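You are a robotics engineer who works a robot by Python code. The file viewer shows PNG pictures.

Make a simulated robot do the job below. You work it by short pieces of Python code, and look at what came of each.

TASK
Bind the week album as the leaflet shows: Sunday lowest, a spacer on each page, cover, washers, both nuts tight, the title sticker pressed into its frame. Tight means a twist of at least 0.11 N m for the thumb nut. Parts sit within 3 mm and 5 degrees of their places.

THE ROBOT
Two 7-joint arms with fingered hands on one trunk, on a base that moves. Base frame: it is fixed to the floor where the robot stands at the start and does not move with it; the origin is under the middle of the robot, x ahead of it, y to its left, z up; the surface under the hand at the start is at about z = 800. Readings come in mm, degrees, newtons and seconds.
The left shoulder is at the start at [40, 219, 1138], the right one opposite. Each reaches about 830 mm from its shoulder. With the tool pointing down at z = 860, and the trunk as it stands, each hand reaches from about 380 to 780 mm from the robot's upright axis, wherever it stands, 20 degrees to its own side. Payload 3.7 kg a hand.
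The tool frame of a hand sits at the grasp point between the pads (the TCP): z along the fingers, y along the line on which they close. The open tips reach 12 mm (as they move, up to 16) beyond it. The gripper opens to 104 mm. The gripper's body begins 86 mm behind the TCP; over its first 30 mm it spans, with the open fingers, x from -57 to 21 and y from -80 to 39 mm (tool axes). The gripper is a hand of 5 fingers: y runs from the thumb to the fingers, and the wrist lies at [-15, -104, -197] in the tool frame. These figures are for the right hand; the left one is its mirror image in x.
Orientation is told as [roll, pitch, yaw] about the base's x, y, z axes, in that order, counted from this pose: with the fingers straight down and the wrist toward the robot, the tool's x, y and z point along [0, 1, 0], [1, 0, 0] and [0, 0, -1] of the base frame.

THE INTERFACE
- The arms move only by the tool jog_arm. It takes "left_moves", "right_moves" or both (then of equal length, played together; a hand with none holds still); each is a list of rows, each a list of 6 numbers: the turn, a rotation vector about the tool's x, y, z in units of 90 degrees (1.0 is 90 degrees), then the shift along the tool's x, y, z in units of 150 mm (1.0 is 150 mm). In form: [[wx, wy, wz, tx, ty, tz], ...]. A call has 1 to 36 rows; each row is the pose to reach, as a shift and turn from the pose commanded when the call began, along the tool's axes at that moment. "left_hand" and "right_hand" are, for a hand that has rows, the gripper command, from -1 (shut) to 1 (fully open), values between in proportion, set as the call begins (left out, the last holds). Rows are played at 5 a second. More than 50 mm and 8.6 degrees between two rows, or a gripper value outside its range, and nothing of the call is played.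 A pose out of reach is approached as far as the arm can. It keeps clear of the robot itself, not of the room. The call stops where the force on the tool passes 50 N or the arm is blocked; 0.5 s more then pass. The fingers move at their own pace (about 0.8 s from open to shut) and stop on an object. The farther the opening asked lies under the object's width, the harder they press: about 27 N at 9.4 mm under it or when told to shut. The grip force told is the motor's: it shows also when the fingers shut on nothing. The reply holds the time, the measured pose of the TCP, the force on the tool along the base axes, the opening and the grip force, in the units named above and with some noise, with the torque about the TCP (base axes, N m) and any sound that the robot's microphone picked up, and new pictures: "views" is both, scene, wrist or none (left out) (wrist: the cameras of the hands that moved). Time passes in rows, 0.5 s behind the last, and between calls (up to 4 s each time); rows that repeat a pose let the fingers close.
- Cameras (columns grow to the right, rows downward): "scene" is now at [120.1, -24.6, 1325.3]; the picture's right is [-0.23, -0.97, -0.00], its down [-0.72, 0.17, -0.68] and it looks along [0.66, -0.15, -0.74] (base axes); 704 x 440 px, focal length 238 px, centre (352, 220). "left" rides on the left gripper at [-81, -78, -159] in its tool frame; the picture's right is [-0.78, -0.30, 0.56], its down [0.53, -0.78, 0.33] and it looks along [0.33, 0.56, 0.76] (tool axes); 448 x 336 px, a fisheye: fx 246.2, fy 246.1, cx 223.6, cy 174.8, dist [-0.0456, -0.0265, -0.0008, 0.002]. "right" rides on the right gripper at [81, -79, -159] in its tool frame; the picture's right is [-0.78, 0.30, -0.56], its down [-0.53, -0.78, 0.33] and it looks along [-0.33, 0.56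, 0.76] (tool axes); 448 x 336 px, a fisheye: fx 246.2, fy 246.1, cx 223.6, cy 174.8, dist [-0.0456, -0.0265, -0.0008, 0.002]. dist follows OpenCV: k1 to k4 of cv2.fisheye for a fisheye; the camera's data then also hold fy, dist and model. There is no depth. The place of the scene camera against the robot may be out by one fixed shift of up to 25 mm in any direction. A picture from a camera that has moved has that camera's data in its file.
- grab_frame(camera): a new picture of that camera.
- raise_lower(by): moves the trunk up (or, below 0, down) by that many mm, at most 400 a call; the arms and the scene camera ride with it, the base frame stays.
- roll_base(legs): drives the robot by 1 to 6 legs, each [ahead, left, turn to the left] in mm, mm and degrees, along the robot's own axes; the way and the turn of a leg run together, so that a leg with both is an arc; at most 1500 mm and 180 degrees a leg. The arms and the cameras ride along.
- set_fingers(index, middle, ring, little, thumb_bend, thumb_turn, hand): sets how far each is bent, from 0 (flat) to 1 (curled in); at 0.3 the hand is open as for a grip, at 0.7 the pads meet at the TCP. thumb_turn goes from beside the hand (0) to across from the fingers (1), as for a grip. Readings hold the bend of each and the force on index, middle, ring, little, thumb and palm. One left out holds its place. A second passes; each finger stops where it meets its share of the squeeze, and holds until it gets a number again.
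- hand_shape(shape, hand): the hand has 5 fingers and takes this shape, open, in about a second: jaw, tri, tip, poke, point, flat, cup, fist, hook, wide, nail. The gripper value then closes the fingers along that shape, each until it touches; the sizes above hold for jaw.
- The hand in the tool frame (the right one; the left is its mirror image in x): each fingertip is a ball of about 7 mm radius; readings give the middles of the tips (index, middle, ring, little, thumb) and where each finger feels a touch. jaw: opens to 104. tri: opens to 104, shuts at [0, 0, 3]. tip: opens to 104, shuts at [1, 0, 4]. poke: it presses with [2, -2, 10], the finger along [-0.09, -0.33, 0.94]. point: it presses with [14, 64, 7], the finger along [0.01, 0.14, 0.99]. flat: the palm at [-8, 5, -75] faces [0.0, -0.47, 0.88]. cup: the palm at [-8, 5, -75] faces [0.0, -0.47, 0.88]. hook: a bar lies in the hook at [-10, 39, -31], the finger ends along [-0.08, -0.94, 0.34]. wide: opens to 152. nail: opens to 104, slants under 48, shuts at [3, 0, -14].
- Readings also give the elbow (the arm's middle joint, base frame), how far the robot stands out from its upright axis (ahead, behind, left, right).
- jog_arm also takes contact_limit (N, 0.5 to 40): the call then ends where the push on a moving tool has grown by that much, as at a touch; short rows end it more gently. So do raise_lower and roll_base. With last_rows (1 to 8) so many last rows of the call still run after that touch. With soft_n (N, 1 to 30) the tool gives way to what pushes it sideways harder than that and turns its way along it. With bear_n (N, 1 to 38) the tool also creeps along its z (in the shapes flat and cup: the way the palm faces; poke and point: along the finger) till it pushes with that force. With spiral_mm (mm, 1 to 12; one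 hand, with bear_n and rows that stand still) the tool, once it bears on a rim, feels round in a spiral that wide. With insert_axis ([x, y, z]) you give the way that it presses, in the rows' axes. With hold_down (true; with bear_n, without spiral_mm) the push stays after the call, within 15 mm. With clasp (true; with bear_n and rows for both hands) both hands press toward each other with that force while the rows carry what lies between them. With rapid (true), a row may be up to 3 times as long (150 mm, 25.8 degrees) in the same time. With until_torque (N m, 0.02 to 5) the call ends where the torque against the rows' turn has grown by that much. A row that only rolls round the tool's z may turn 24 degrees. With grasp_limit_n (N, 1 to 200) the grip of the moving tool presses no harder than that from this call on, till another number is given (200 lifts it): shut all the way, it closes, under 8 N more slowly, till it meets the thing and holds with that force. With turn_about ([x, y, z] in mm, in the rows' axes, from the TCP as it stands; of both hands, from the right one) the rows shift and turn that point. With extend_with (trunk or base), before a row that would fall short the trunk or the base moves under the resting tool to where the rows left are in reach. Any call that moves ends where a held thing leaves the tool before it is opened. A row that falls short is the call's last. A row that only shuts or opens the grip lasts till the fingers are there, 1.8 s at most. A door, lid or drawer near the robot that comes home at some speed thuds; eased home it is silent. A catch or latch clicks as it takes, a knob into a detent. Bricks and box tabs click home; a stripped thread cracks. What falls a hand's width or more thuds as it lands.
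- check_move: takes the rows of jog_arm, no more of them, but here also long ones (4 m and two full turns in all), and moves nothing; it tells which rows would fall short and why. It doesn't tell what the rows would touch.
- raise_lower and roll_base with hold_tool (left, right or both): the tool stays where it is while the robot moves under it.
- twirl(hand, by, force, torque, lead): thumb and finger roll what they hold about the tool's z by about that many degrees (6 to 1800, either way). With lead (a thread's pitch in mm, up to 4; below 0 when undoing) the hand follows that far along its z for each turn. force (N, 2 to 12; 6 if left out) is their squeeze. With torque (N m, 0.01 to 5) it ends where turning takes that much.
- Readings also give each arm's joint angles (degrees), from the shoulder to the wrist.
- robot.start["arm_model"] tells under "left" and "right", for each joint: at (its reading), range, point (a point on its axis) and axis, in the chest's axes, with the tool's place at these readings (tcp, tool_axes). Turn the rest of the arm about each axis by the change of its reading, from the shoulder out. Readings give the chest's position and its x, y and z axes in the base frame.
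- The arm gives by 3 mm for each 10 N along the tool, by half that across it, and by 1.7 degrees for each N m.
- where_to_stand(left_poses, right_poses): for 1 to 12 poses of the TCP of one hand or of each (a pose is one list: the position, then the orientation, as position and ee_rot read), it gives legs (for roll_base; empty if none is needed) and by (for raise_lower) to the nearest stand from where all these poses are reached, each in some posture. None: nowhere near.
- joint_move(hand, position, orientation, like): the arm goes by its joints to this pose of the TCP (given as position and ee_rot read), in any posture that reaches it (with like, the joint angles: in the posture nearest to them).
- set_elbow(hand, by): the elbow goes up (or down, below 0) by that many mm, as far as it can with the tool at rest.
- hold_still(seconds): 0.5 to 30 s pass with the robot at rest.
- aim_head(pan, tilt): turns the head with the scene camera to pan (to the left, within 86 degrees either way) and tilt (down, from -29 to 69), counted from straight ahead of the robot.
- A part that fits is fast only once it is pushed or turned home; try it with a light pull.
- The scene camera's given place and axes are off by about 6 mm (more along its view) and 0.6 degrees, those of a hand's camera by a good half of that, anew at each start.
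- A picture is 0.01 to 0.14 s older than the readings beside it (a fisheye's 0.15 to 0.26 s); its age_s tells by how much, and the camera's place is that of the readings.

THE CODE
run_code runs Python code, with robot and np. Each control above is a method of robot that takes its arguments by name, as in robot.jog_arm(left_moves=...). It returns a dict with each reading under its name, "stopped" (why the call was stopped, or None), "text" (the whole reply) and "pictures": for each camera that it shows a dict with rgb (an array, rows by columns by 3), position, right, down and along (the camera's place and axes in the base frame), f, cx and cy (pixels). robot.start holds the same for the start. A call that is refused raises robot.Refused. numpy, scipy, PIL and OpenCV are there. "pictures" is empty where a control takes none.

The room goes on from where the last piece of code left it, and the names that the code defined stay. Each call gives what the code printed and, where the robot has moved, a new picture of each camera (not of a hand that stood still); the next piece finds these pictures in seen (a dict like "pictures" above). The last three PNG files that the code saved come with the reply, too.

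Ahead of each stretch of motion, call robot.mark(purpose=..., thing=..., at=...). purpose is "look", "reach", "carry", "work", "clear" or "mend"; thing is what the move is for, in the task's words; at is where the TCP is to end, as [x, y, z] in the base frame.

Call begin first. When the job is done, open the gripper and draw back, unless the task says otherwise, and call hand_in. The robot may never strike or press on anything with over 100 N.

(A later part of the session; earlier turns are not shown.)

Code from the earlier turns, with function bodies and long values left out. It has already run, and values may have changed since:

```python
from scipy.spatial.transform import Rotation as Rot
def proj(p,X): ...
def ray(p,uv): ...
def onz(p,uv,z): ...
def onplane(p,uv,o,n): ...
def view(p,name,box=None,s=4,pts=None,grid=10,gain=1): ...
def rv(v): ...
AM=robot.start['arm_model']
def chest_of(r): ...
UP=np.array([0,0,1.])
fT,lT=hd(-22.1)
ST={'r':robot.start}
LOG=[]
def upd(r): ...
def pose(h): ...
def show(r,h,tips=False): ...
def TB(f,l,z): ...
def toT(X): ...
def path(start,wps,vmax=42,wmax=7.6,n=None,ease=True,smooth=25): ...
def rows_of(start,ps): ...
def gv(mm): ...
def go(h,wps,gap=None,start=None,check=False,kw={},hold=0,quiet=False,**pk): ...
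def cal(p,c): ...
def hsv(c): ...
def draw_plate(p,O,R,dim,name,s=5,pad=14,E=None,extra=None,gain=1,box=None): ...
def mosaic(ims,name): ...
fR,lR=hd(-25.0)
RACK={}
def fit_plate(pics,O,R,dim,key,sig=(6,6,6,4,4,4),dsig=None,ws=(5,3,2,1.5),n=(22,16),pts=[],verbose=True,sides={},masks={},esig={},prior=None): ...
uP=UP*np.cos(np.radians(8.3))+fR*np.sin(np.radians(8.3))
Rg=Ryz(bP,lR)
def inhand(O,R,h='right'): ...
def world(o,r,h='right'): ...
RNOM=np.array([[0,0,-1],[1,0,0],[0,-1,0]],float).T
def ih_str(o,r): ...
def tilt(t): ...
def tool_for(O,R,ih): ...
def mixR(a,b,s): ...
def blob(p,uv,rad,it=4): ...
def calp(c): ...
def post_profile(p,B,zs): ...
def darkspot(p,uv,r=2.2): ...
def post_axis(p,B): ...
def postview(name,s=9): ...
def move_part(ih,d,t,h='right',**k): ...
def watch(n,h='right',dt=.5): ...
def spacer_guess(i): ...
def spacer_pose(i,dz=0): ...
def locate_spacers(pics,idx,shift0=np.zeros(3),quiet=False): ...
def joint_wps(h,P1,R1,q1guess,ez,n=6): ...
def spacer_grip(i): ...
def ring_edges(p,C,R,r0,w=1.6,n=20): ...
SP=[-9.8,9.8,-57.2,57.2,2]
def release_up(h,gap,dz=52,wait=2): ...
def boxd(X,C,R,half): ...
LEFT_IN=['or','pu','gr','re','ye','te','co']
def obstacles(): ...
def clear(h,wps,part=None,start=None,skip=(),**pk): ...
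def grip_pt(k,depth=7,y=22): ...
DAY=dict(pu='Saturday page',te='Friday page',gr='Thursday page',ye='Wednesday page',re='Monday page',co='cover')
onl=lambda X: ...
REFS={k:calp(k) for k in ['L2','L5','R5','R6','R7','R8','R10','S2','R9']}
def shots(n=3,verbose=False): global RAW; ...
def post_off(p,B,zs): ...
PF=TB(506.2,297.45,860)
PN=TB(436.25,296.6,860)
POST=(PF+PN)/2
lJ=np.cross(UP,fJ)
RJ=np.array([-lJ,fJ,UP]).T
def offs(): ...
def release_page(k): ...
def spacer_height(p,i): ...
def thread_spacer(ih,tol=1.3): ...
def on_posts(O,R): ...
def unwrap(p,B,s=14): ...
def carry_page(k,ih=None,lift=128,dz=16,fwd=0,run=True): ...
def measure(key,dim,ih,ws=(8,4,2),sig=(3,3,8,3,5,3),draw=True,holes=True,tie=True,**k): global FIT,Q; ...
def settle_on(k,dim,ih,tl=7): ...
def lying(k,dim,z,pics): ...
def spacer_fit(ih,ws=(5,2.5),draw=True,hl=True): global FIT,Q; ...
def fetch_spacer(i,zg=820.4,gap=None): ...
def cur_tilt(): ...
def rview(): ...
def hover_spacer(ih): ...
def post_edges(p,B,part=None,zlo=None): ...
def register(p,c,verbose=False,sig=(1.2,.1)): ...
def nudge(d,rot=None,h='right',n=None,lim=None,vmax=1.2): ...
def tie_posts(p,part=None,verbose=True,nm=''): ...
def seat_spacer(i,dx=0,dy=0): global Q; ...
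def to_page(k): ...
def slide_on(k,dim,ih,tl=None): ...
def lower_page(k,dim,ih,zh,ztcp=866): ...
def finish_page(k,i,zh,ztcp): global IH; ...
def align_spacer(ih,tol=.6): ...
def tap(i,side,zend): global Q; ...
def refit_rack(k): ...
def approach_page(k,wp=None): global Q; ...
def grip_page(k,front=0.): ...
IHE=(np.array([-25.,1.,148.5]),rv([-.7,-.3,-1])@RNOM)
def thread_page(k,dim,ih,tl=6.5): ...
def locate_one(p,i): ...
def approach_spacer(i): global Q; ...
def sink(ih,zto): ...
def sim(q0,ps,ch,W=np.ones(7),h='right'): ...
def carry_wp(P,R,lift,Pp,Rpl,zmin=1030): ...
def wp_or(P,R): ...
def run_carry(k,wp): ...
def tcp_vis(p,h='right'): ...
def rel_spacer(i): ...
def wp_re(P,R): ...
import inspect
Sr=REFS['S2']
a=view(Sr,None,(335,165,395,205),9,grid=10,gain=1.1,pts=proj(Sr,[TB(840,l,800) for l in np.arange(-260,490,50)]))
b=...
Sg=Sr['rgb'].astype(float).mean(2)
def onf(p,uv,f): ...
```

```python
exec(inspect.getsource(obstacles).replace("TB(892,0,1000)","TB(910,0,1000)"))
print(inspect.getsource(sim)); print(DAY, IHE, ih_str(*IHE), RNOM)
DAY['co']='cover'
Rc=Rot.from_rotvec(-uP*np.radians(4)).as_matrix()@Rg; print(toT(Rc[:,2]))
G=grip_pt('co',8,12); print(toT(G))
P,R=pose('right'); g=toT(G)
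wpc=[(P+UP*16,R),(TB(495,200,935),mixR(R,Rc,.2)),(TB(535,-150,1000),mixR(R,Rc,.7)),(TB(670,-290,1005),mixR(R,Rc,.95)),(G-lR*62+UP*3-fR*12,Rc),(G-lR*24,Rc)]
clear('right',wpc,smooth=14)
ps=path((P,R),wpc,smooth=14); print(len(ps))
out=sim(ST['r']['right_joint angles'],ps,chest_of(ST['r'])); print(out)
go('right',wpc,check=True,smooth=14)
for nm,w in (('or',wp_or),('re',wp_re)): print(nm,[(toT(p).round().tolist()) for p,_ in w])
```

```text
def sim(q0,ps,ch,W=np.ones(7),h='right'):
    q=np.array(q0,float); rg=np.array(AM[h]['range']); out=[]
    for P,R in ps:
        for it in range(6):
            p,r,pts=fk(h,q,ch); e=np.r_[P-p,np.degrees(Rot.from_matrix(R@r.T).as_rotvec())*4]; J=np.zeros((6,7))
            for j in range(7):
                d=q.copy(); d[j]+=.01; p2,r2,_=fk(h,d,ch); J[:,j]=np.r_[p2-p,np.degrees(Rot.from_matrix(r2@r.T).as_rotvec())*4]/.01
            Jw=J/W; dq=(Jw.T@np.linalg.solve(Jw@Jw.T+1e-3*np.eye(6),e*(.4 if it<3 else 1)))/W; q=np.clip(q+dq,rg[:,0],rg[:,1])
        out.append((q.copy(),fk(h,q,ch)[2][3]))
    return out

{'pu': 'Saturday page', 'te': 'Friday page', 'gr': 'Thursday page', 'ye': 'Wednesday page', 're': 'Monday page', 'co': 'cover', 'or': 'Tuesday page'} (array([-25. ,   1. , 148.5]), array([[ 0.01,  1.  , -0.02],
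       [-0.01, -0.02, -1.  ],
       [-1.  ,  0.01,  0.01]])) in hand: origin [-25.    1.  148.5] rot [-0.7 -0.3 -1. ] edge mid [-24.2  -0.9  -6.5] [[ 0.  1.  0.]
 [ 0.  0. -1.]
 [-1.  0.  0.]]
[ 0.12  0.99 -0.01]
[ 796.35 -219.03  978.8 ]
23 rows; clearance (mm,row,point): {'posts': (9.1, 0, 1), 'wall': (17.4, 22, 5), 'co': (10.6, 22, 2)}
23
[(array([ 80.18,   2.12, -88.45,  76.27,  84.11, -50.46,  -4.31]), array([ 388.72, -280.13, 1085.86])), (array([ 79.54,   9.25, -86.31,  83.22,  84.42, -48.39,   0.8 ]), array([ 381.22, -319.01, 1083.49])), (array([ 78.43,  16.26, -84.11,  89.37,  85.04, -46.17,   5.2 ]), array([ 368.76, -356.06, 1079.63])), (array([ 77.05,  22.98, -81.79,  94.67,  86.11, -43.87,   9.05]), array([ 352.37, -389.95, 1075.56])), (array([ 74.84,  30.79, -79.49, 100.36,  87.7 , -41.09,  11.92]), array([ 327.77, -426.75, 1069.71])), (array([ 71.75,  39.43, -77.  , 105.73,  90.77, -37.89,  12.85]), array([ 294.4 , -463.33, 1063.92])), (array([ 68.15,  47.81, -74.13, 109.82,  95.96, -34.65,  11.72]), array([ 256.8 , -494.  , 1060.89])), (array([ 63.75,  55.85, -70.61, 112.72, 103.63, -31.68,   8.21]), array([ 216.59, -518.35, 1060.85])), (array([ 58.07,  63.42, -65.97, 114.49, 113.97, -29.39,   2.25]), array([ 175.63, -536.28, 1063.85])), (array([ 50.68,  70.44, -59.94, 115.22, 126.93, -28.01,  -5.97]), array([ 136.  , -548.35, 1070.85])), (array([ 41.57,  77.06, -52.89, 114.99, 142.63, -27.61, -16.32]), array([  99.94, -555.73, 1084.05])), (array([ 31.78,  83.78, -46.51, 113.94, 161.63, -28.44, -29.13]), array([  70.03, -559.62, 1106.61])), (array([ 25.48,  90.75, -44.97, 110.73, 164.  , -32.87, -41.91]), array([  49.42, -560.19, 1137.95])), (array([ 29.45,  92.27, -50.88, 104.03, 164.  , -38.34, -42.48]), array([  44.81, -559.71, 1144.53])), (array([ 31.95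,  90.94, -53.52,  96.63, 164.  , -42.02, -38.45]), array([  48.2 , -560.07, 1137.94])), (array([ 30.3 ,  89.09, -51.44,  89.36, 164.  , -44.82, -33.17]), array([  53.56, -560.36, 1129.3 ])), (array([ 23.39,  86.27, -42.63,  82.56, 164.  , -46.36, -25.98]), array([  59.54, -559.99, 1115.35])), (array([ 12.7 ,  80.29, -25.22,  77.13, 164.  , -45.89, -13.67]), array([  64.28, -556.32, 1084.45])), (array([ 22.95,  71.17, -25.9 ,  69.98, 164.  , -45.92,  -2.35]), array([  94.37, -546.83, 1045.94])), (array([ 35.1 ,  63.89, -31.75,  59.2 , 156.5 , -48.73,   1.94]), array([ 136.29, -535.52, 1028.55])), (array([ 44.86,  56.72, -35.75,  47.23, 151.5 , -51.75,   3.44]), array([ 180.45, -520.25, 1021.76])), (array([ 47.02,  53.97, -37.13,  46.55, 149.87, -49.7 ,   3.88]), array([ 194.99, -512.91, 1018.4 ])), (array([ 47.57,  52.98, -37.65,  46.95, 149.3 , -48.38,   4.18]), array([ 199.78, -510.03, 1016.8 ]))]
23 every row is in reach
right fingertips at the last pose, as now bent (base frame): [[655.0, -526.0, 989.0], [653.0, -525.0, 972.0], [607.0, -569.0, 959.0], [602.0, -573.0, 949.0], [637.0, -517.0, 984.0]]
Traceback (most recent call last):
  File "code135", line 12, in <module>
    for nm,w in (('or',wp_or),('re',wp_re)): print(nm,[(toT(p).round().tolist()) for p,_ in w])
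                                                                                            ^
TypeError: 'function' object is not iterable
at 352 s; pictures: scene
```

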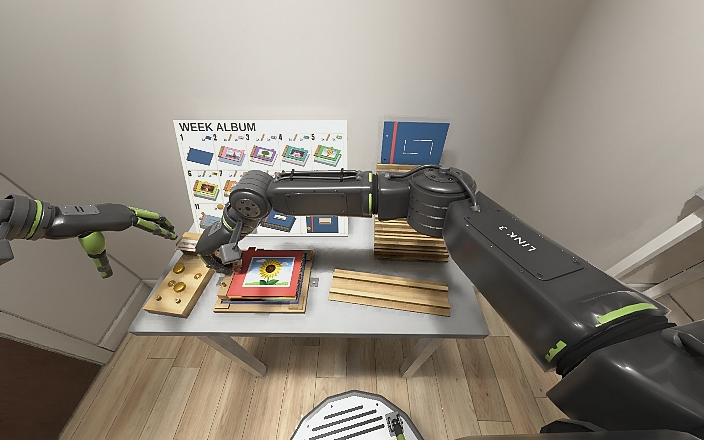

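```python
for L in LOG:
    if 'right_position' in L:
        p=toT(np.array(L['right_position'],float))
        if p[0]>640 and p[1]<-150 and L.get('right_gripper_force',0)>5: print(L.get('clock'),p.round(),L['right_joint angles'],L['right_elbow'])
print(AM['right']['range'])
q0=ST['r']['right_joint angles']; ch=chest_of(ST['r'])
res_=[]
for f2,l2,z2,m2 in [(535,-150,1000,.7),(600,-130,1040,.7),(600,-130,1040,.5),(560,-100,1000,.8),(620,-200,1030,.6),(560,-150,1000,.45),(520,-100,980,.85),(600,-60,1040,.8)]:
    w=[(P+UP*16,R),(TB(500,200,935),mixR(R,Rc,.2)),(TB(f2,l2,z2),mixR(R,Rc,m2)),(TB(700,-290,1005),mixR(R,Rc,.95)),(G-lR*62+UP*3-fR*12,Rc),(G-lR*24,Rc)]
    o=sim(q0,path((P,R),w,smooth=14),ch); qs=np.array([x[0] for x in o])
    print((f2,l2,z2,m2),len(o),'q5max',qs[:,4].max().round(),'maxstep',np.abs(np.diff(qs,axis=0)).max().round(),'end',qs[-1].round(),o[-1][1].round())
```

```text
17.7 [ 696. -212.  944.] [14.3, 54.7, -9.7, 77.2, 138.7, -41.6, 10.7] [104.4, -510.7, 962.3]
19.4 [ 701. -211.  974.] [16.6, 57.3, -10.7, 79.3, 137.6, -40.5, 15.5] [106.1, -518.7, 977.2]
118.2 [ 760. -215.  973.] [33.0, 47.0, -11.6, 60.1, 125.9, -51.6, 15.4] [179.1, -493.1, 969.5]
230.0 [ 727. -203.  957.] [22.4, 49.2, -8.9, 71.2, 128.5, -45.5, 15.9] [139.0, -494.4, 954.5]
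317.2 [ 660. -208.  927.] [3.3, 51.0, 0.5, 84.2, 133.2, -41.7, 12.3] [73.1, -496.9, 942.4]
[[-66.0, 170.0], [-23.0, 147.0], [-147.0, 147.0], [2.0, 144.0], [-164.0, 164.0], [-115.0, 115.0], [-172.0, 172.0]]
(535, -150, 1000, 0.7) 23 q5max 164.0 maxstep 18.0 end [ 47.  53. -36.  47. 148. -49.   5.] [ 200. -509. 1015.]
(600, -130, 1040, 0.7) 22 q5max 164.0 maxstep 11.0 end [ 48.  53. -39.  47. 151. -48.   4.] [ 200. -511. 1019.]
(600, -130, 1040, 0.5) 25 q5max 164.0 maxstep 11.0 end [ 48.  54. -40.  47. 152. -48.   3.] [ 199. -512. 1020.]
(560, -100, 1000, 0.8) 25 q5max 164.0 maxstep 16.0 end [ 46.  52. -33.  47. 145. -49.   6.] [ 201. -507. 1011.]
(620, -200, 1030, 0.6) 25 q5max 164.0 maxstep 11.0 end [ 48.  54. -40.  47. 152. -48.   3.] [ 199. -512. 1020.]
(560, -150, 1000, 0.45) 26 q5max 164.0 maxstep 11.0 end [ 48.  53. -40.  47. 151. -48.   3.] [ 199. -511. 1019.]
(520, -100, 980, 0.85) 26 q5max 164.0 maxstep 20.0 end [ 46.  51. -31.  47. 143. -50.   7.] [ 201. -506. 1009.]
(600, -60, 1040, 0.8) 25 q5max 164.0 maxstep 11.0 end [ 47.  53. -37.  47. 149. -48.   4.] [ 200. -510. 1016.]
at 352 s; pictures: none, as the robot has not moved
```

```python
P,R=pose('right')
wpc=[(P+UP*16,R),(TB(495,200,930),mixR(R,Rc,.2)),(TB(530,-150,975),mixR(R,Rc,.7)),(TB(665,-290,985),mixR(R,Rc,.95)),(G-lR*62+UP*3-fR*14,Rc),(G-lR*24-fR*1,Rc)]
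clear('right',wpc,smooth=14)
robot.mark(purpose='reach',thing='cover',at=[float(x) for x in G])
r=go('right',wpc,gap=11,smooth=14); print(r['right_fingertips'])
Q=shots(3); Qr=cal(RAW['R'],'R'); O,R_,d=RACK['co'][:3]
mosaic([draw_plate(Qr,O,R_,d,None,s=4,gain=1.3),draw_plate(Q['S'],O,R_,d,None,s=6,gain=1.2,pad=25)],'a.png')
O,R=lying('sp',SP,848.5,dict(L=Q['L'],S=Q['S'])); 
mosaic([draw_plate(Q['L'],np.r_[POST[:2],848.5],RJ,SP,None,s=8,extra=[PF,PN])],'b.png')
```

```text
23 rows; clearance (mm,row,point): {'posts': (8.9, 0, 1), 'wall': (18.4, 22, 5), 'co': (11.3, 22, 2)}
stopped None | t 357.7 | right [642.3, -524.0, 981.1] [88.9, 8.0, -29.2] F [-0.6, -0.7, 0.6] M [0.02, 0.0, 0.0] gap 11.9 grip 0.1 ff [0.1, 0.0, 0.1, 0.0, 0.0, 0.0]
   q [40.2, 46.9, -13.6, 50.9, 124.5, -52.6, 14.2] elbow [199.3, -495.4, 983.5] chest [69.7, -23.9, 1140.0]
[[8.2, 12.4, 3.9], [-9.0, 12.8, 4.4], [-25.0, -6.1, -55.7], [-35.9, -8.0, -61.7], [0.1, -13.6, 3.3]]
lying sp z 851.0 xy [-0.4  -0.06] rot [0.87 0.82 0.06]
at 358 s; pictures: scene, right, a.png, b.png
```

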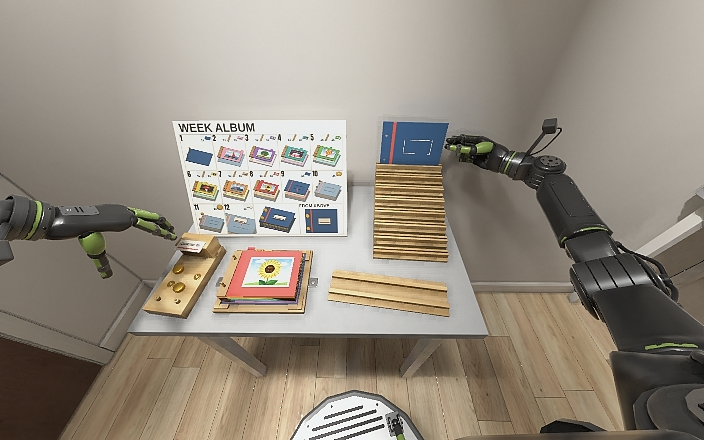

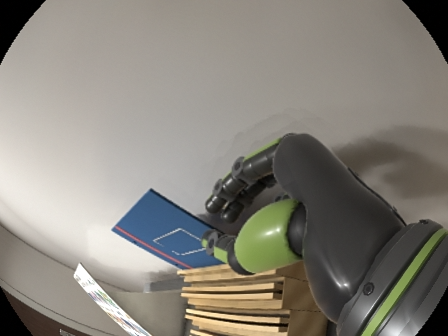

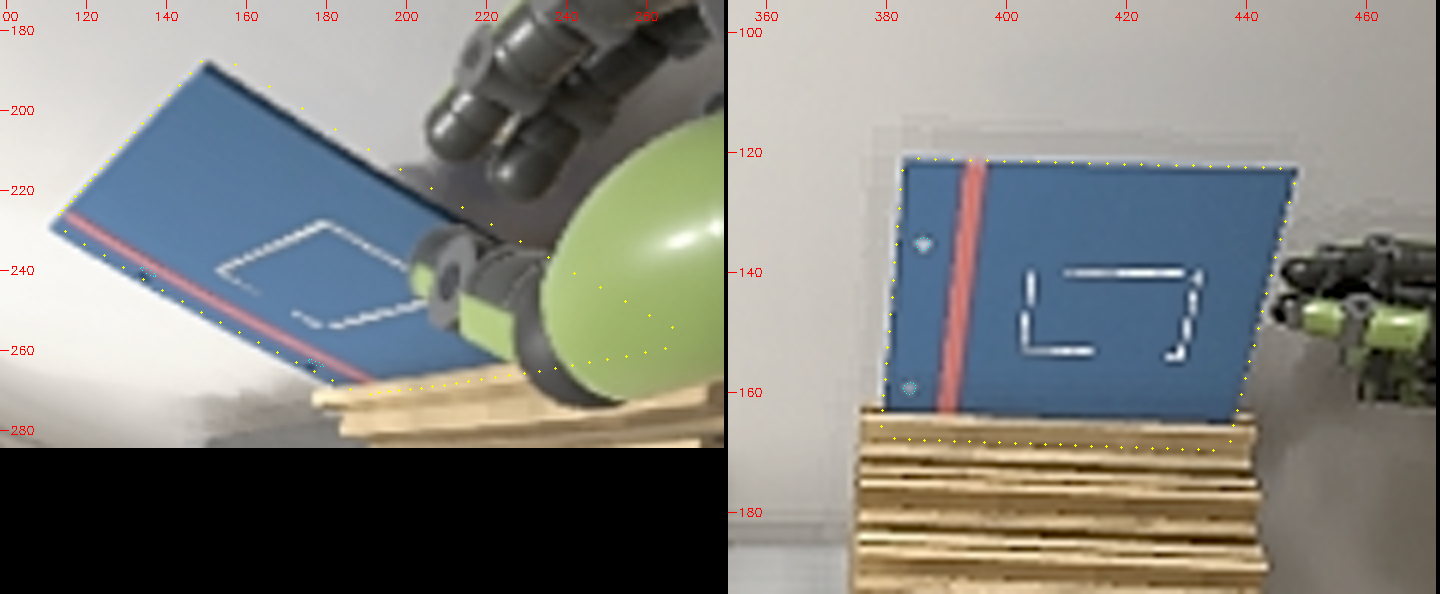

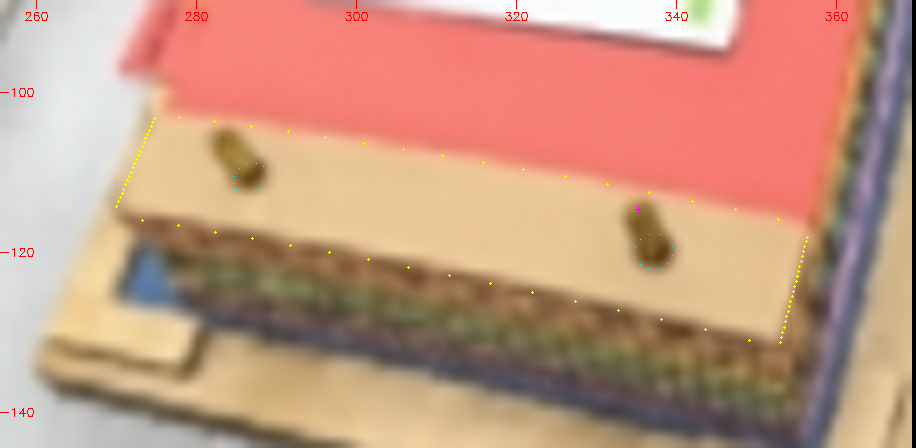

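```python
Q=dict(R=Qr,S=cal(RAW['S'],'S')); O0,R0_,d=RACK['co'][:3]
pics=dict(R=Q['R'],S=register(Q['S'],'S'))
O,R,d2,E=fit_plate(pics,O0,R0_,d,'co',sig=(4,3,4,1,1,.5),dsig=(1,1.5,0,1.5,.5),sides={c:(0,1,3) for c in pics},ws=(5,3,1.5),esig=dict(S=.7))
print(R0_.T@(O-O0),np.degrees(Rot.from_matrix(R0_.T@R).as_rotvec()),d2)
mosaic([draw_plate(Qr,O,R,d2,None,s=5,gain=1.3,E=E['R']),draw_plate(pics['S'],O,R,d2,None,s=6,gain=1.2,pad=12,E=E['S'])],'a.png')
RACKold=RACK['co']; RACK['co']=(O,R,d2,E); P,Rt=pose('right'); print('to go',Rt.T@(grip_pt('co',8,12)-P), toT(grip_pt('co',8,12)))
```

```text
fit co  R:19(0.0),7(-0.0),-,15(0.0) S:20(-0.2),14(0.0),-,14(0.0)
[-0.45  0.07  1.97] [ 0.28  0.05 -0.09] [-11.77 157.42 -62.    71.52   2.52]
to go [-1.81 -0.65 26.05] [ 794.51 -217.92  978.91]
at 358 s; pictures: a.png
```

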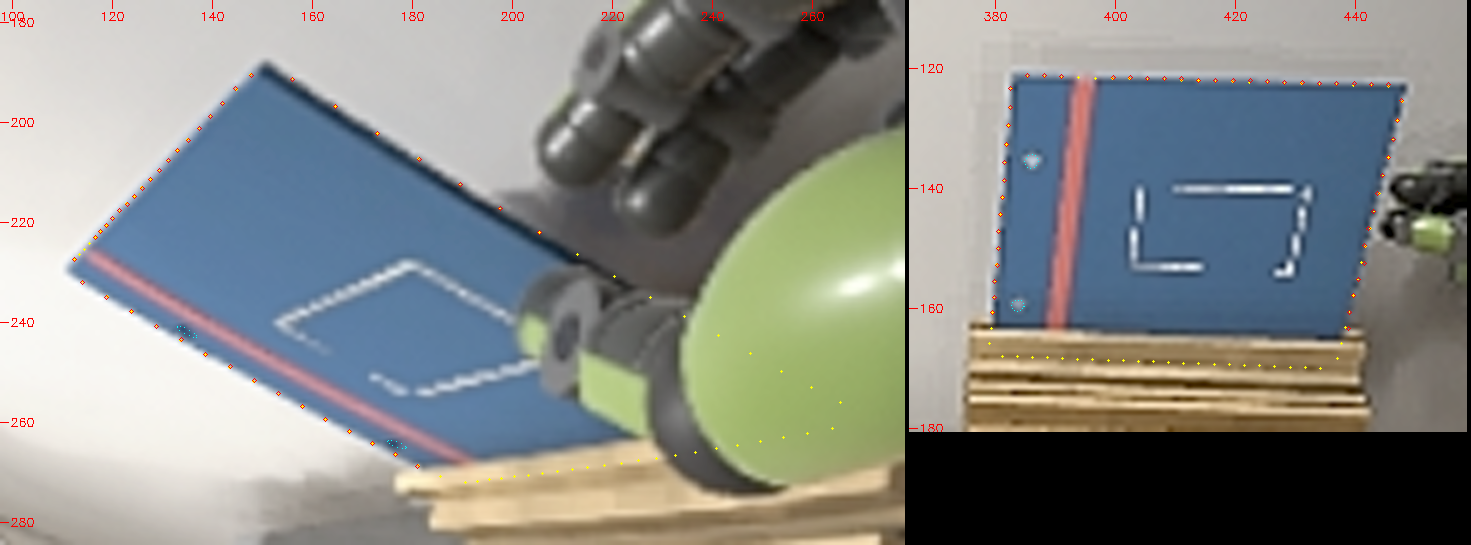

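```python
G=grip_pt('co',9,12)
r=go('right',[(G,Rc)],vmax=6,smooth=2,kw=dict(contact_limit=4)); print(r.get('right_touch')); P,R=pose('right'); e=R.T@(G-P); print('left to go',e)
if e[2]<2.2:
    r=upd(robot.jog_arm(right_moves=[[0]*6]*2,right_hand=-1,grasp_limit_n=14)); show(r,'right',True); print(r.get('right_touch'))
    CO=RACK['co'][2]; ih0=inhand(*RACK['co'][:2]); print(ih_str(*ih0))
    IHC=(np.array([ih0[0][0]+4,11.,147.]),rv([-4.7,0,-1.5])@RNOM); 
    Pp,Rpl=tool_for(POST+UP*20,tilt(6),IHC); P,R=pose('right'); print(toT(Pp))
    LEFT_IN[:]=[]
    A=P+uP*30-fR*2
    wp=[(A,R),(TB(735,-215,1035),mixR(R,Rpl,.15)),(TB(625,-135,1035),mixR(R,Rpl,.5)),(TB(530,10,1000),mixR(R,Rpl,.85)),(Pp+UP*22-lJ*14,Rpl),(Pp,Rpl)]
    clear('right',wp[1:],start=wp[0],part=(IHC,CO),vmax=34,smooth=14)
    o=sim(r['right_joint angles'],path((P,R),wp,vmax=34,smooth=14),chest_of(r)); print(np.array([np.r_[x[0],x[1][2]] for x in o]).round()[::3])
    go('right',wp,check=True,vmax=34,smooth=14)
```

```text
stopped None | t 359.4 | right [655.7, -499.3, 980.6] [89.6, 8.2, -29.2] F [0.0, 0.3, 0.2] M [0.03, -0.01, -0.02] gap 11.9 grip 0.0 ff [0.1, 0.1, 0.1, 0.1, 0.0, 0.1]
   q [39.6, 45.1, -14.4, 53.8, 123.0, -49.2, 16.1] elbow [203.9, -488.1, 977.2] chest [69.7, -23.8, 1140.0]
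None
left to go [-1.78 -0.43 -1.07]
stopped None | t 360.9 | right [655.8, -499.3, 980.9] [89.6, 8.2, -29.2] F [0.6, -0.3, 1.0] M [0.0, -0.01, -0.01] gap 0.3 grip 14.2 ff [6.1, 5.9, 0.0, 0.0, 11.9, 0.0]
   q [39.7, 45.1, -14.4, 53.8, 123.0, -49.2, 16.0] elbow [203.9, -488.1, 977.2] chest [69.7, -23.7, 1140.0]
   tips [[8.3, 5.5, 4.1], [-9.1, 7.1, 4.0], [-24.2, -7.9, -61.8], [-36.6, -7.6, -67.9], [-0.2, -6.2, 2.9]] bend [0.7, 0.7, 1.0, 1.0, 0.71, 1.0]
[[7.6, 1.5, 3.0], [-9.4, 1.6, 2.6], None, None, [-0.1, -0.7, 3.1]]
in hand: origin [-14.3 -11.4 146.9] rot [ 3.91 -0.08  0.05] edge mid [-14.1  -0.8  -7.8]
[483.43 150.43 894.06]
19 rows; clearance (mm,row,point): {'posts': (17.9, 18, 37)}
[[  41.   46.  -15.   54.  122.  -49.   18.  985.]
 [  31.   65.  -21.   83.  121.  -41.   53. 1030.]
 [  32.   77.  -30.  103.  115.  -40.   88. 1083.]
 [  39.   74.  -37.  115.  102.  -46.  119. 1073.]
 [  46.   63.  -44.  121.   93.  -54.  144. 1041.]
 [  46.   49.  -52.  120.   81.  -55.  157.  997.]
 [  44.   37.  -58.  114.   72.  -53.  163.  958.]]
20 every row is in reach
right fingertips at the last pose, as now bent (base frame): [[512.0, -42.0, 889.0], [496.0, -36.0, 888.0], [458.0, -92.0, 905.0], [445.0, -93.0, 906.0], [504.0, -40.0, 901.0]]
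at 361 s; pictures: scene, right
```

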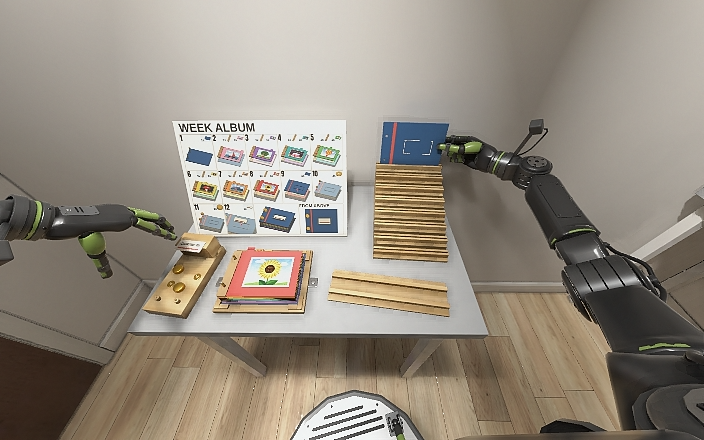

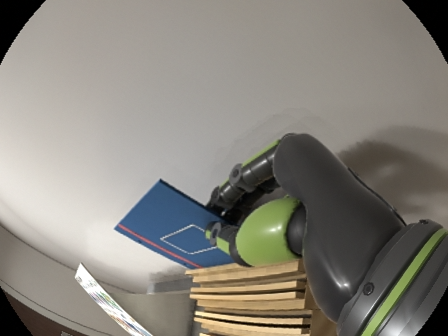

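```python
P,R=pose('right'); A=P+uP*46-fR*2
wp=[(A,R),(TB(735,-212,1045),mixR(R,Rpl,.15)),(TB(625,-135,1040),mixR(R,Rpl,.5)),(TB(530,10,1000),mixR(R,Rpl,.85)),(Pp+UP*22-lJ*14,Rpl),(Pp,Rpl)]
run_carry('co',wp)
Q=shots(); O,R=world(*IHC)
mosaic([draw_plate(Q['L'],O,R,CO,None,s=4,extra=[PF,PN],pad=25),draw_plate(Q['R'],O,R,CO,None,s=3,extra=[PF,PN],pad=25)],'a.png')
```

```text
stopped None | t 366.3 | right [504.0, -43.2, 893.8] [-49.4, 87.7, -160.6] F [0.8, 0.0, -0.5] M [0.0, 0.0, -0.02] gap 0.3 grip 13.4 ff [6.2, 6.1, 0.0, 0.0, 11.7, 0.0]
   q [44.3, 36.9, -60.4, 113.0, 71.8, -51.7, 163.2] elbow [242.3, -449.5, 958.1] chest [70.2, -24.2, 1139.0]
[[7.9, 6.3, 2.8], [-9.1, 5.9, 3.4], [-25.3, -3.3, -64.7], [-37.5, -5.6, -70.8], [-0.2, -6.9, 2.2]]
at 366 s; pictures: scene, right, a.png
```

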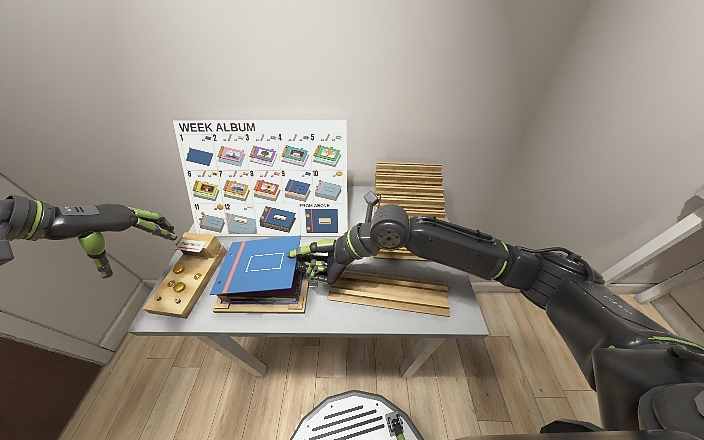

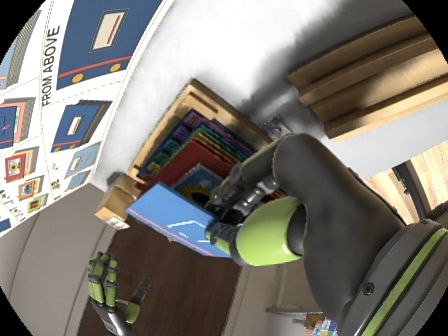

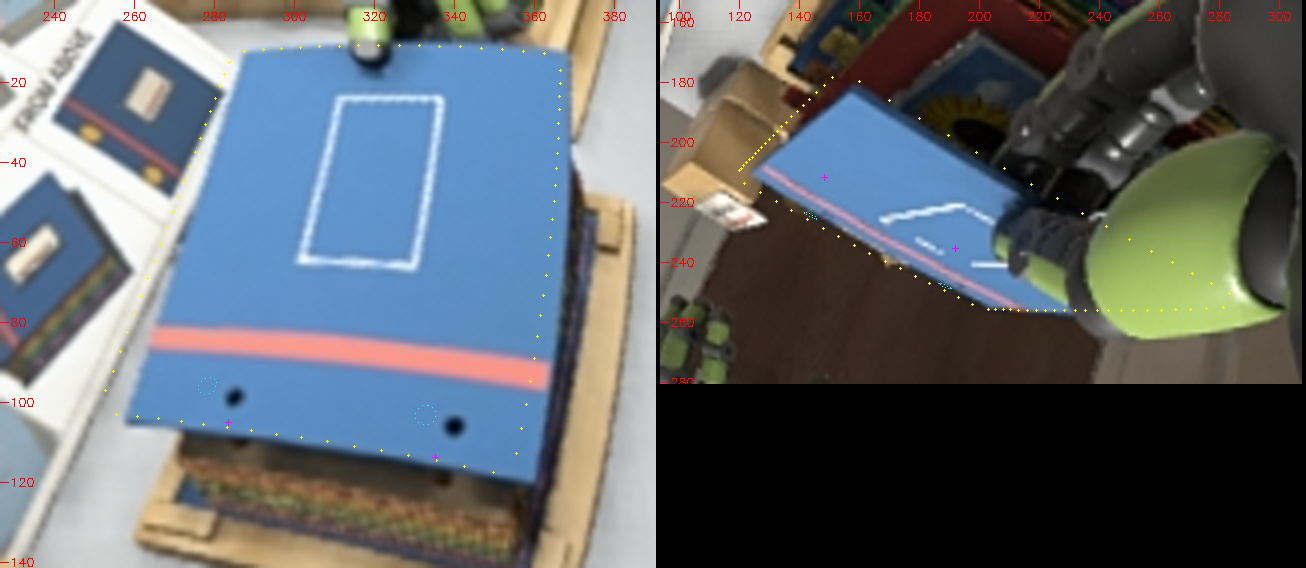

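```python
hs=[blob(Q['L'],np.array(u),3.6) for u in ((284.9,98.7),(339.9,106.0))]; print(hs)
pts=[('L',(0,35,-.7),hs[0][0],.2),('L',(0,-35,-.7),hs[1][0],.2)]
O,R=world(*IHC)
O,R,dim,E=fit_plate(Q,O,R,CO,'co',sig=(6,10,8,3,5,4),dsig=(1.5,1.5,2,2,.3),ws=(8,4,2,1.5),pts=pts,esig=dict(S=1.0)); FIT=(O,R,dim,E)
print(dim, ih_str(*inhand(O,R)), offs(), np.degrees(Rot.from_matrix(RJ.T@R).as_rotvec()), [(proj(Q['L'],O+R@a)[0]-uv).round(2) for _,a,uv,_ in pts])
mosaic([draw_plate(Q[c],O,R,dim,None,s=s,E=E[c],extra=[PF,PN],pad=10) for c,s in (('L',4),('R',3),('S',4))],'a.png')
```

```text
[(array([285.22,  98.92]), np.float32(2.5668595), np.float32(116.107346)), (array([340.12, 106.16]), np.float32(2.6627781), np.float32(148.94385))]
fit co  R:20(-0.0),5(0.1),4(0.1),13(-0.1) L:20(0.2),14(0.1),20(-0.1),16(-0.1) S:21(-0.4),13(-0.3),20(0.8),16(0.5)
[-11.47 157.79 -60.17  72.42   2.4 ] in hand: origin [-17.8  14.6 147.2] rot [-6.53 -0.4  -0.47] edge mid [-16.8  -3.   -6.8] (array([ 0.47, -8.64, 15.12]), array([ 1.23, -8.66, 16.72])) [-1.26 -8.02  0.71] [array([0.04, 0.07]), array([-0.06, -0.08])]
at 366 s; pictures: a.png
```

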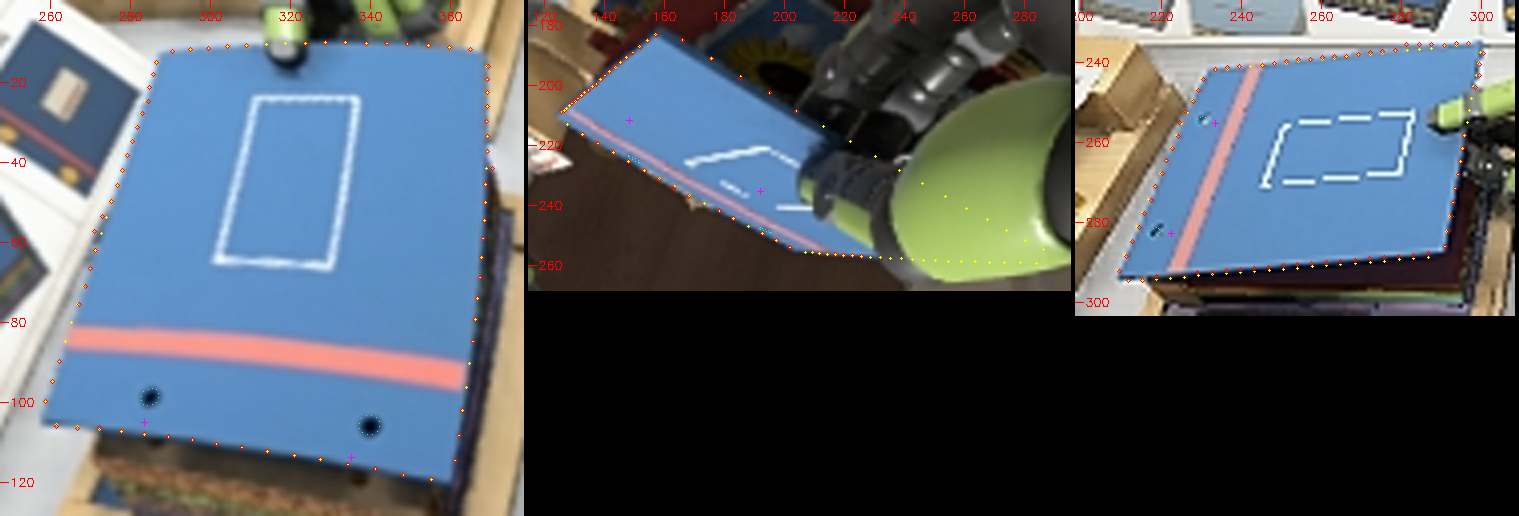

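```python
CO=np.array([-11.5,157.8,-60.2,72.4,2.4]); IH=inhand(O,R)
fr=[R.T@(np.reshape(onplane(Q['L'],u,O,R[:,2]),-1)-O) for u in ((311.2,24.2),(336.8,24.4),(330,66.3),(301.6,64.8))]; print(np.array(fr))
go('right',[tool_for(POST+UP*12,tilt(7),IH),tool_for(POST+UP*6.5,tilt(6.5),IH)],vmax=3.5,wmax=1.2,smooth=1)
IH=measure('co',CO,IH,ws=(5,3,2),draw=False); postview('a.png',9);
```

```text
[[125.89  26.08   0.  ]
 [125.46 -13.19  -0.  ]
 [ 50.83 -13.31   0.  ]
 [ 50.73  25.38   0.  ]]
stopped None | t 367.9 | right [510.3, -45.6, 881.8] [-99.6, 89.5, 148.4] F [-0.3, 0.1, -1.0] M [-0.03, 0.02, 0.01] gap 0.3 grip 14.0 ff [6.2, 6.0, 0.0, 0.1, 11.7, 0.1]
   q [42.1, 36.8, -60.5, 111.3, 70.5, -48.3, 160.6] elbow [235.2, -447.4, 949.5] chest [70.2, -24.2, 1139.0]
fit co  R:20(-0.0),5(0.1),5(0.2),8(-0.4) L:20(0.1),14(0.1),20(0.0),16(-0.1) S:21(0.4),13(-0.1),20(-0.1),16(0.6)
in hand: origin [-17.2  14.4 146.9] rot [-6.84 -0.34 -0.56] edge mid [-16.4  -4.1  -7. ] hole res [array([ 0.08, -0.01]), array([0.02, 0.08])]
vs posts F [0.56 1.2  7.79] N [0.29 1.15 7.74] rot [ 0.03 -6.75 -0.23]
at 368 s; pictures: scene, right, a.png
```

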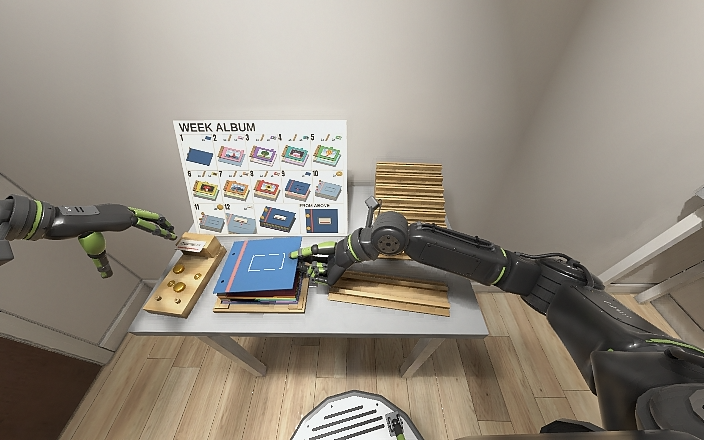

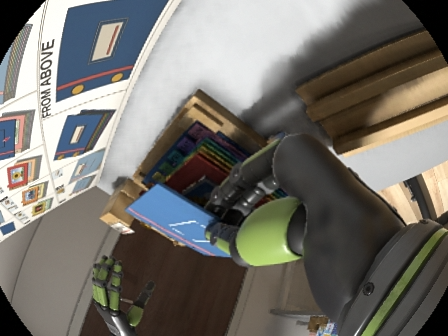

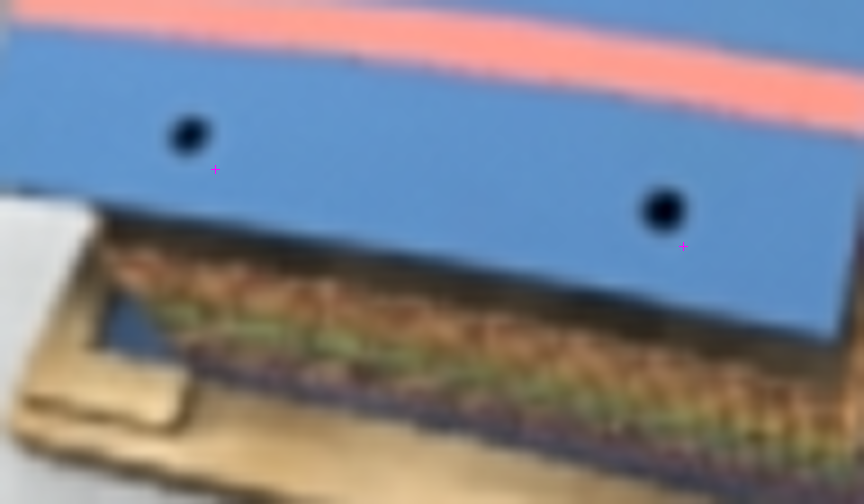

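```python
IH=slide_on('co',CO,IH,tl=7.8)
```

```text
stopped None | t 369.8 | right [508.7, -44.1, 875.6] [-47.2, 89.2, -159.1] F [-1.5, -0.7, 1.7] M [-0.08, 0.1, -0.04] gap 1.4 grip 14.2 ff [5.8, 11.0, 0.0, 0.0, 13.2, 0.0]
   q [42.0, 36.4, -60.9, 110.9, 69.9, -48.6, 160.8] elbow [232.2, -447.1, 949.7] chest [69.8, -24.2, 1139.0]
fit co  R:20(0.2),4(-0.1),6(0.2),7(-0.1) L:20(0.0),15(0.1),20(0.2),16(0.0) S:21(0.1),14(-0.3),20(0.3),16(0.3)
in hand: origin [-17.2  14.4 147.4] rot [-6.98 -0.57  0.49] edge mid [-15.6  -4.5  -6.4] hole res []
vs posts F [-0.77 -1.17 -0.67] N [-0.73 -1.21  0.7 ] rot [-1.11 -7.52  0.1 ]
at 370 s; pictures: scene, right, a.png
```

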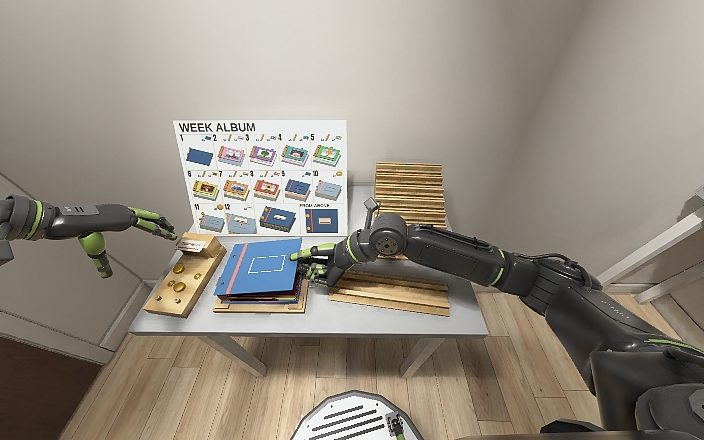

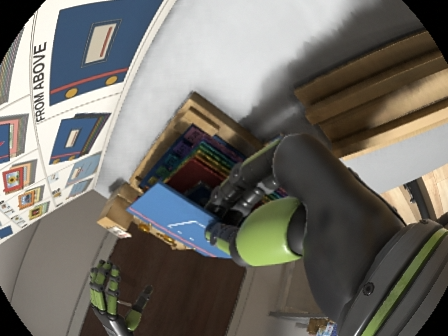

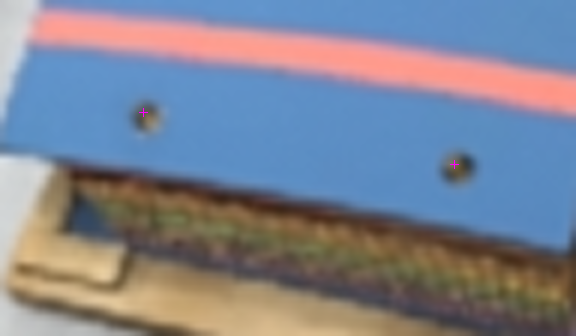

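```python
r=ST['r']; print(r.get('right_touch'), r['right_fingertips'], r['right_bend'])
P,R=pose('right'); print([toT(P+R@np.array(t)) for t in r['right_touch'] if t is not None])
a=view(Q['S'],None,(280,235,350,320),8,grid=0,gain=1.4); b=view(Q['R'],None,(170,110,310,230),6,grid=0,gain=1.7); mosaic([a,b],'a.png')
c=proj(Q['L'],POST)[0]; view(Q['L'],'b.png',(c[0]-48,c[1]-22,c[0]+48,c[1]+34),12,grid=0);
```

```text
[[7.8, 0.9, 4.5], [-8.8, 1.3, 3.2], None, None, [-0.5, -2.0, 2.4]] [[7.9, 6.3, 2.8], [-9.5, 4.7, 3.8], [-25.3, -3.3, -64.7], [-37.5, -5.6, -70.8], [0.1, -7.1, 2.4]] [0.7, 0.71, 1.0, 1.0, 0.7, 1.0]
[array([495.69, 155.04, 874.58]), array([479.09, 153.68, 874.36]), array([487.43, 152.94, 877.58])]
at 370 s; pictures: a.png, b.png
```

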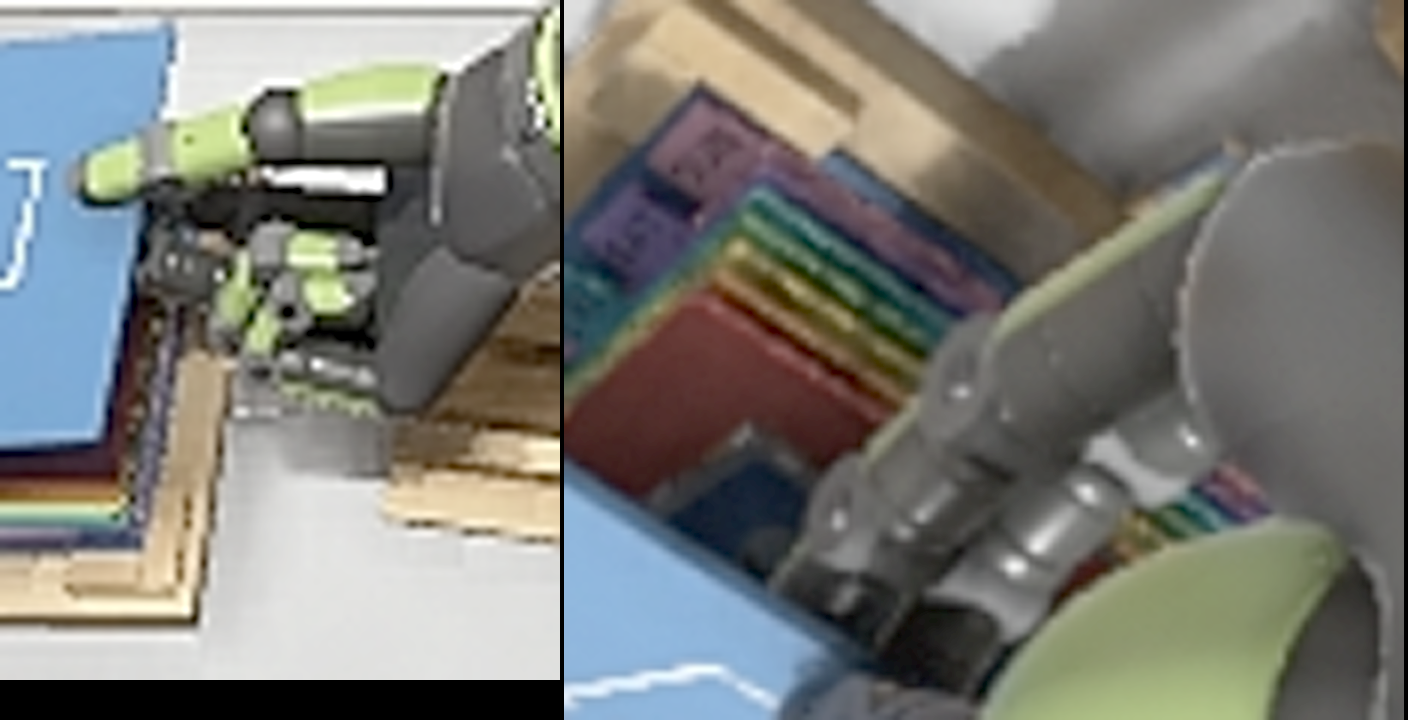

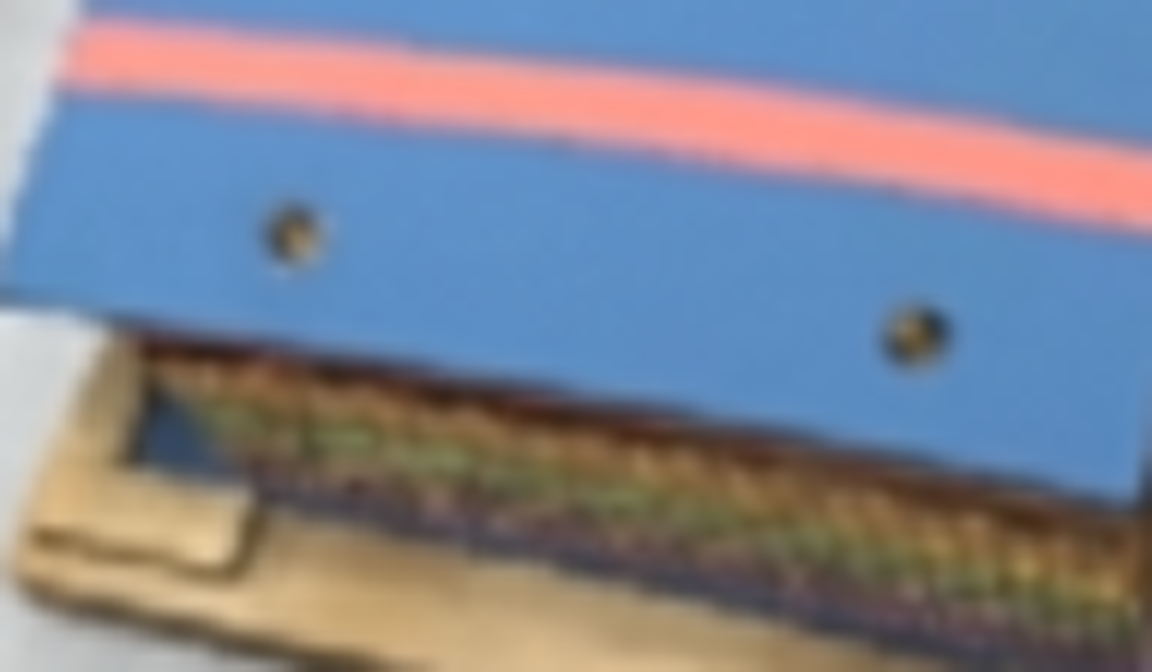

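```python
T_=tool_for(POST+UP*-6.5+RJ@[-.4,-.6,0],tilt(10.8),IH); print(T_[0])
r=go('right',[T_],vmax=3,wmax=.9,kw=dict(contact_limit=5))
IH=measure('co',CO,IH,ws=(8,4,2),holes=False)
```

```text
[509.18 -43.43 877.81]
stopped None | t 371.4 | right [508.9, -44.8, 878.9] [8.3, 86.0, -103.4] F [0.0, 0.0, -0.8] M [0.0, 0.0, -0.01] gap 0.9 grip 14.1 ff [6.4, 6.4, 0.1, 0.0, 12.5, 0.0]
   q [44.1, 35.7, -61.6, 111.7, 67.5, -52.6, 163.5] elbow [244.1, -442.3, 953.8] chest [70.3, -24.1, 1139.0]
fit co  R:20(0.1),6(-0.1),7(-0.0),14(0.1) L:20(0.0),14(0.3),20(0.2),16(0.1) S:21(-0.0),14(-0.1),20(0.3),16(0.2)
in hand: origin [-16.5   8.3 148.4] rot [-3.85 -0.29  1.96] edge mid [-15.5  -2.1  -6.2] hole res []
vs posts F [-0.2  -0.24 -0.64] N [-0.43 -0.27  1.08] rot [-1.42 -7.8  -0.09]
at 371 s; pictures: scene, right, a.png
```

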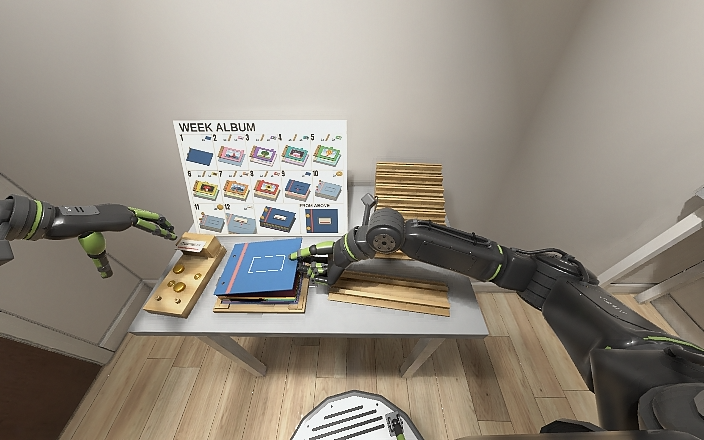

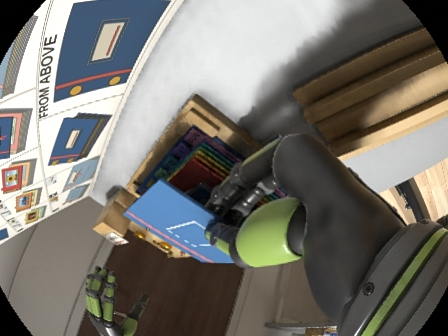

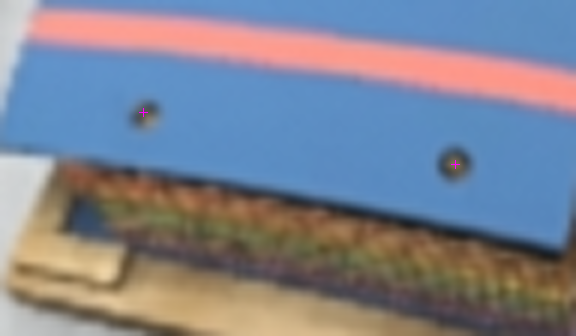

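```python
P,R=pose('right'); A=P-R[:,2]*26+UP*2
robot.mark(purpose='clear',thing='cover',at=[float(x) for x in A])
rows=[[0.]*6]*2+rows_of((P,R),path((P,R),[(A,R)],n=6))
r=upd(robot.jog_arm(right_moves=rows,right_hand=gv(8))); show(r,'right')
Q=shots(); O,R=lying('co',CO,852,Q); FIT=(O,R,CO,None); print(offs())
c=proj(Q['L'],POST)[0]
mosaic([draw_plate(Q['L'],O,R,CO,None,s=4,extra=[PF,PN]),view(Q['L'],None,(c[0]-48,c[1]-22,c[0]+48,c[1]+34),8,grid=0)],'a.png')
```

```text
stopped None | t 374.0 | right [499.6, -68.2, 881.5] [8.8, 86.0, -102.9] F [-0.2, 0.5, 0.2] M [0.01, -0.01, -0.05] gap 9.2 grip 0.1 ff [0.0, 0.0, 0.0, 0.0, 0.0, 0.0]
   q [43.0, 40.3, -60.0, 114.3, 70.5, -52.1, 161.4] elbow [227.7, -462.6, 963.9] chest [70.1, -24.3, 1139.0]
lying co z 853.2 xy [-0.08 -0.  ] rot [-0.45  0.15 -0.13]
(array([ 0.  ,  0.02, -7.05]), array([-0.16, -0.02, -6.51]))
at 374 s; pictures: scene, right, a.png
```

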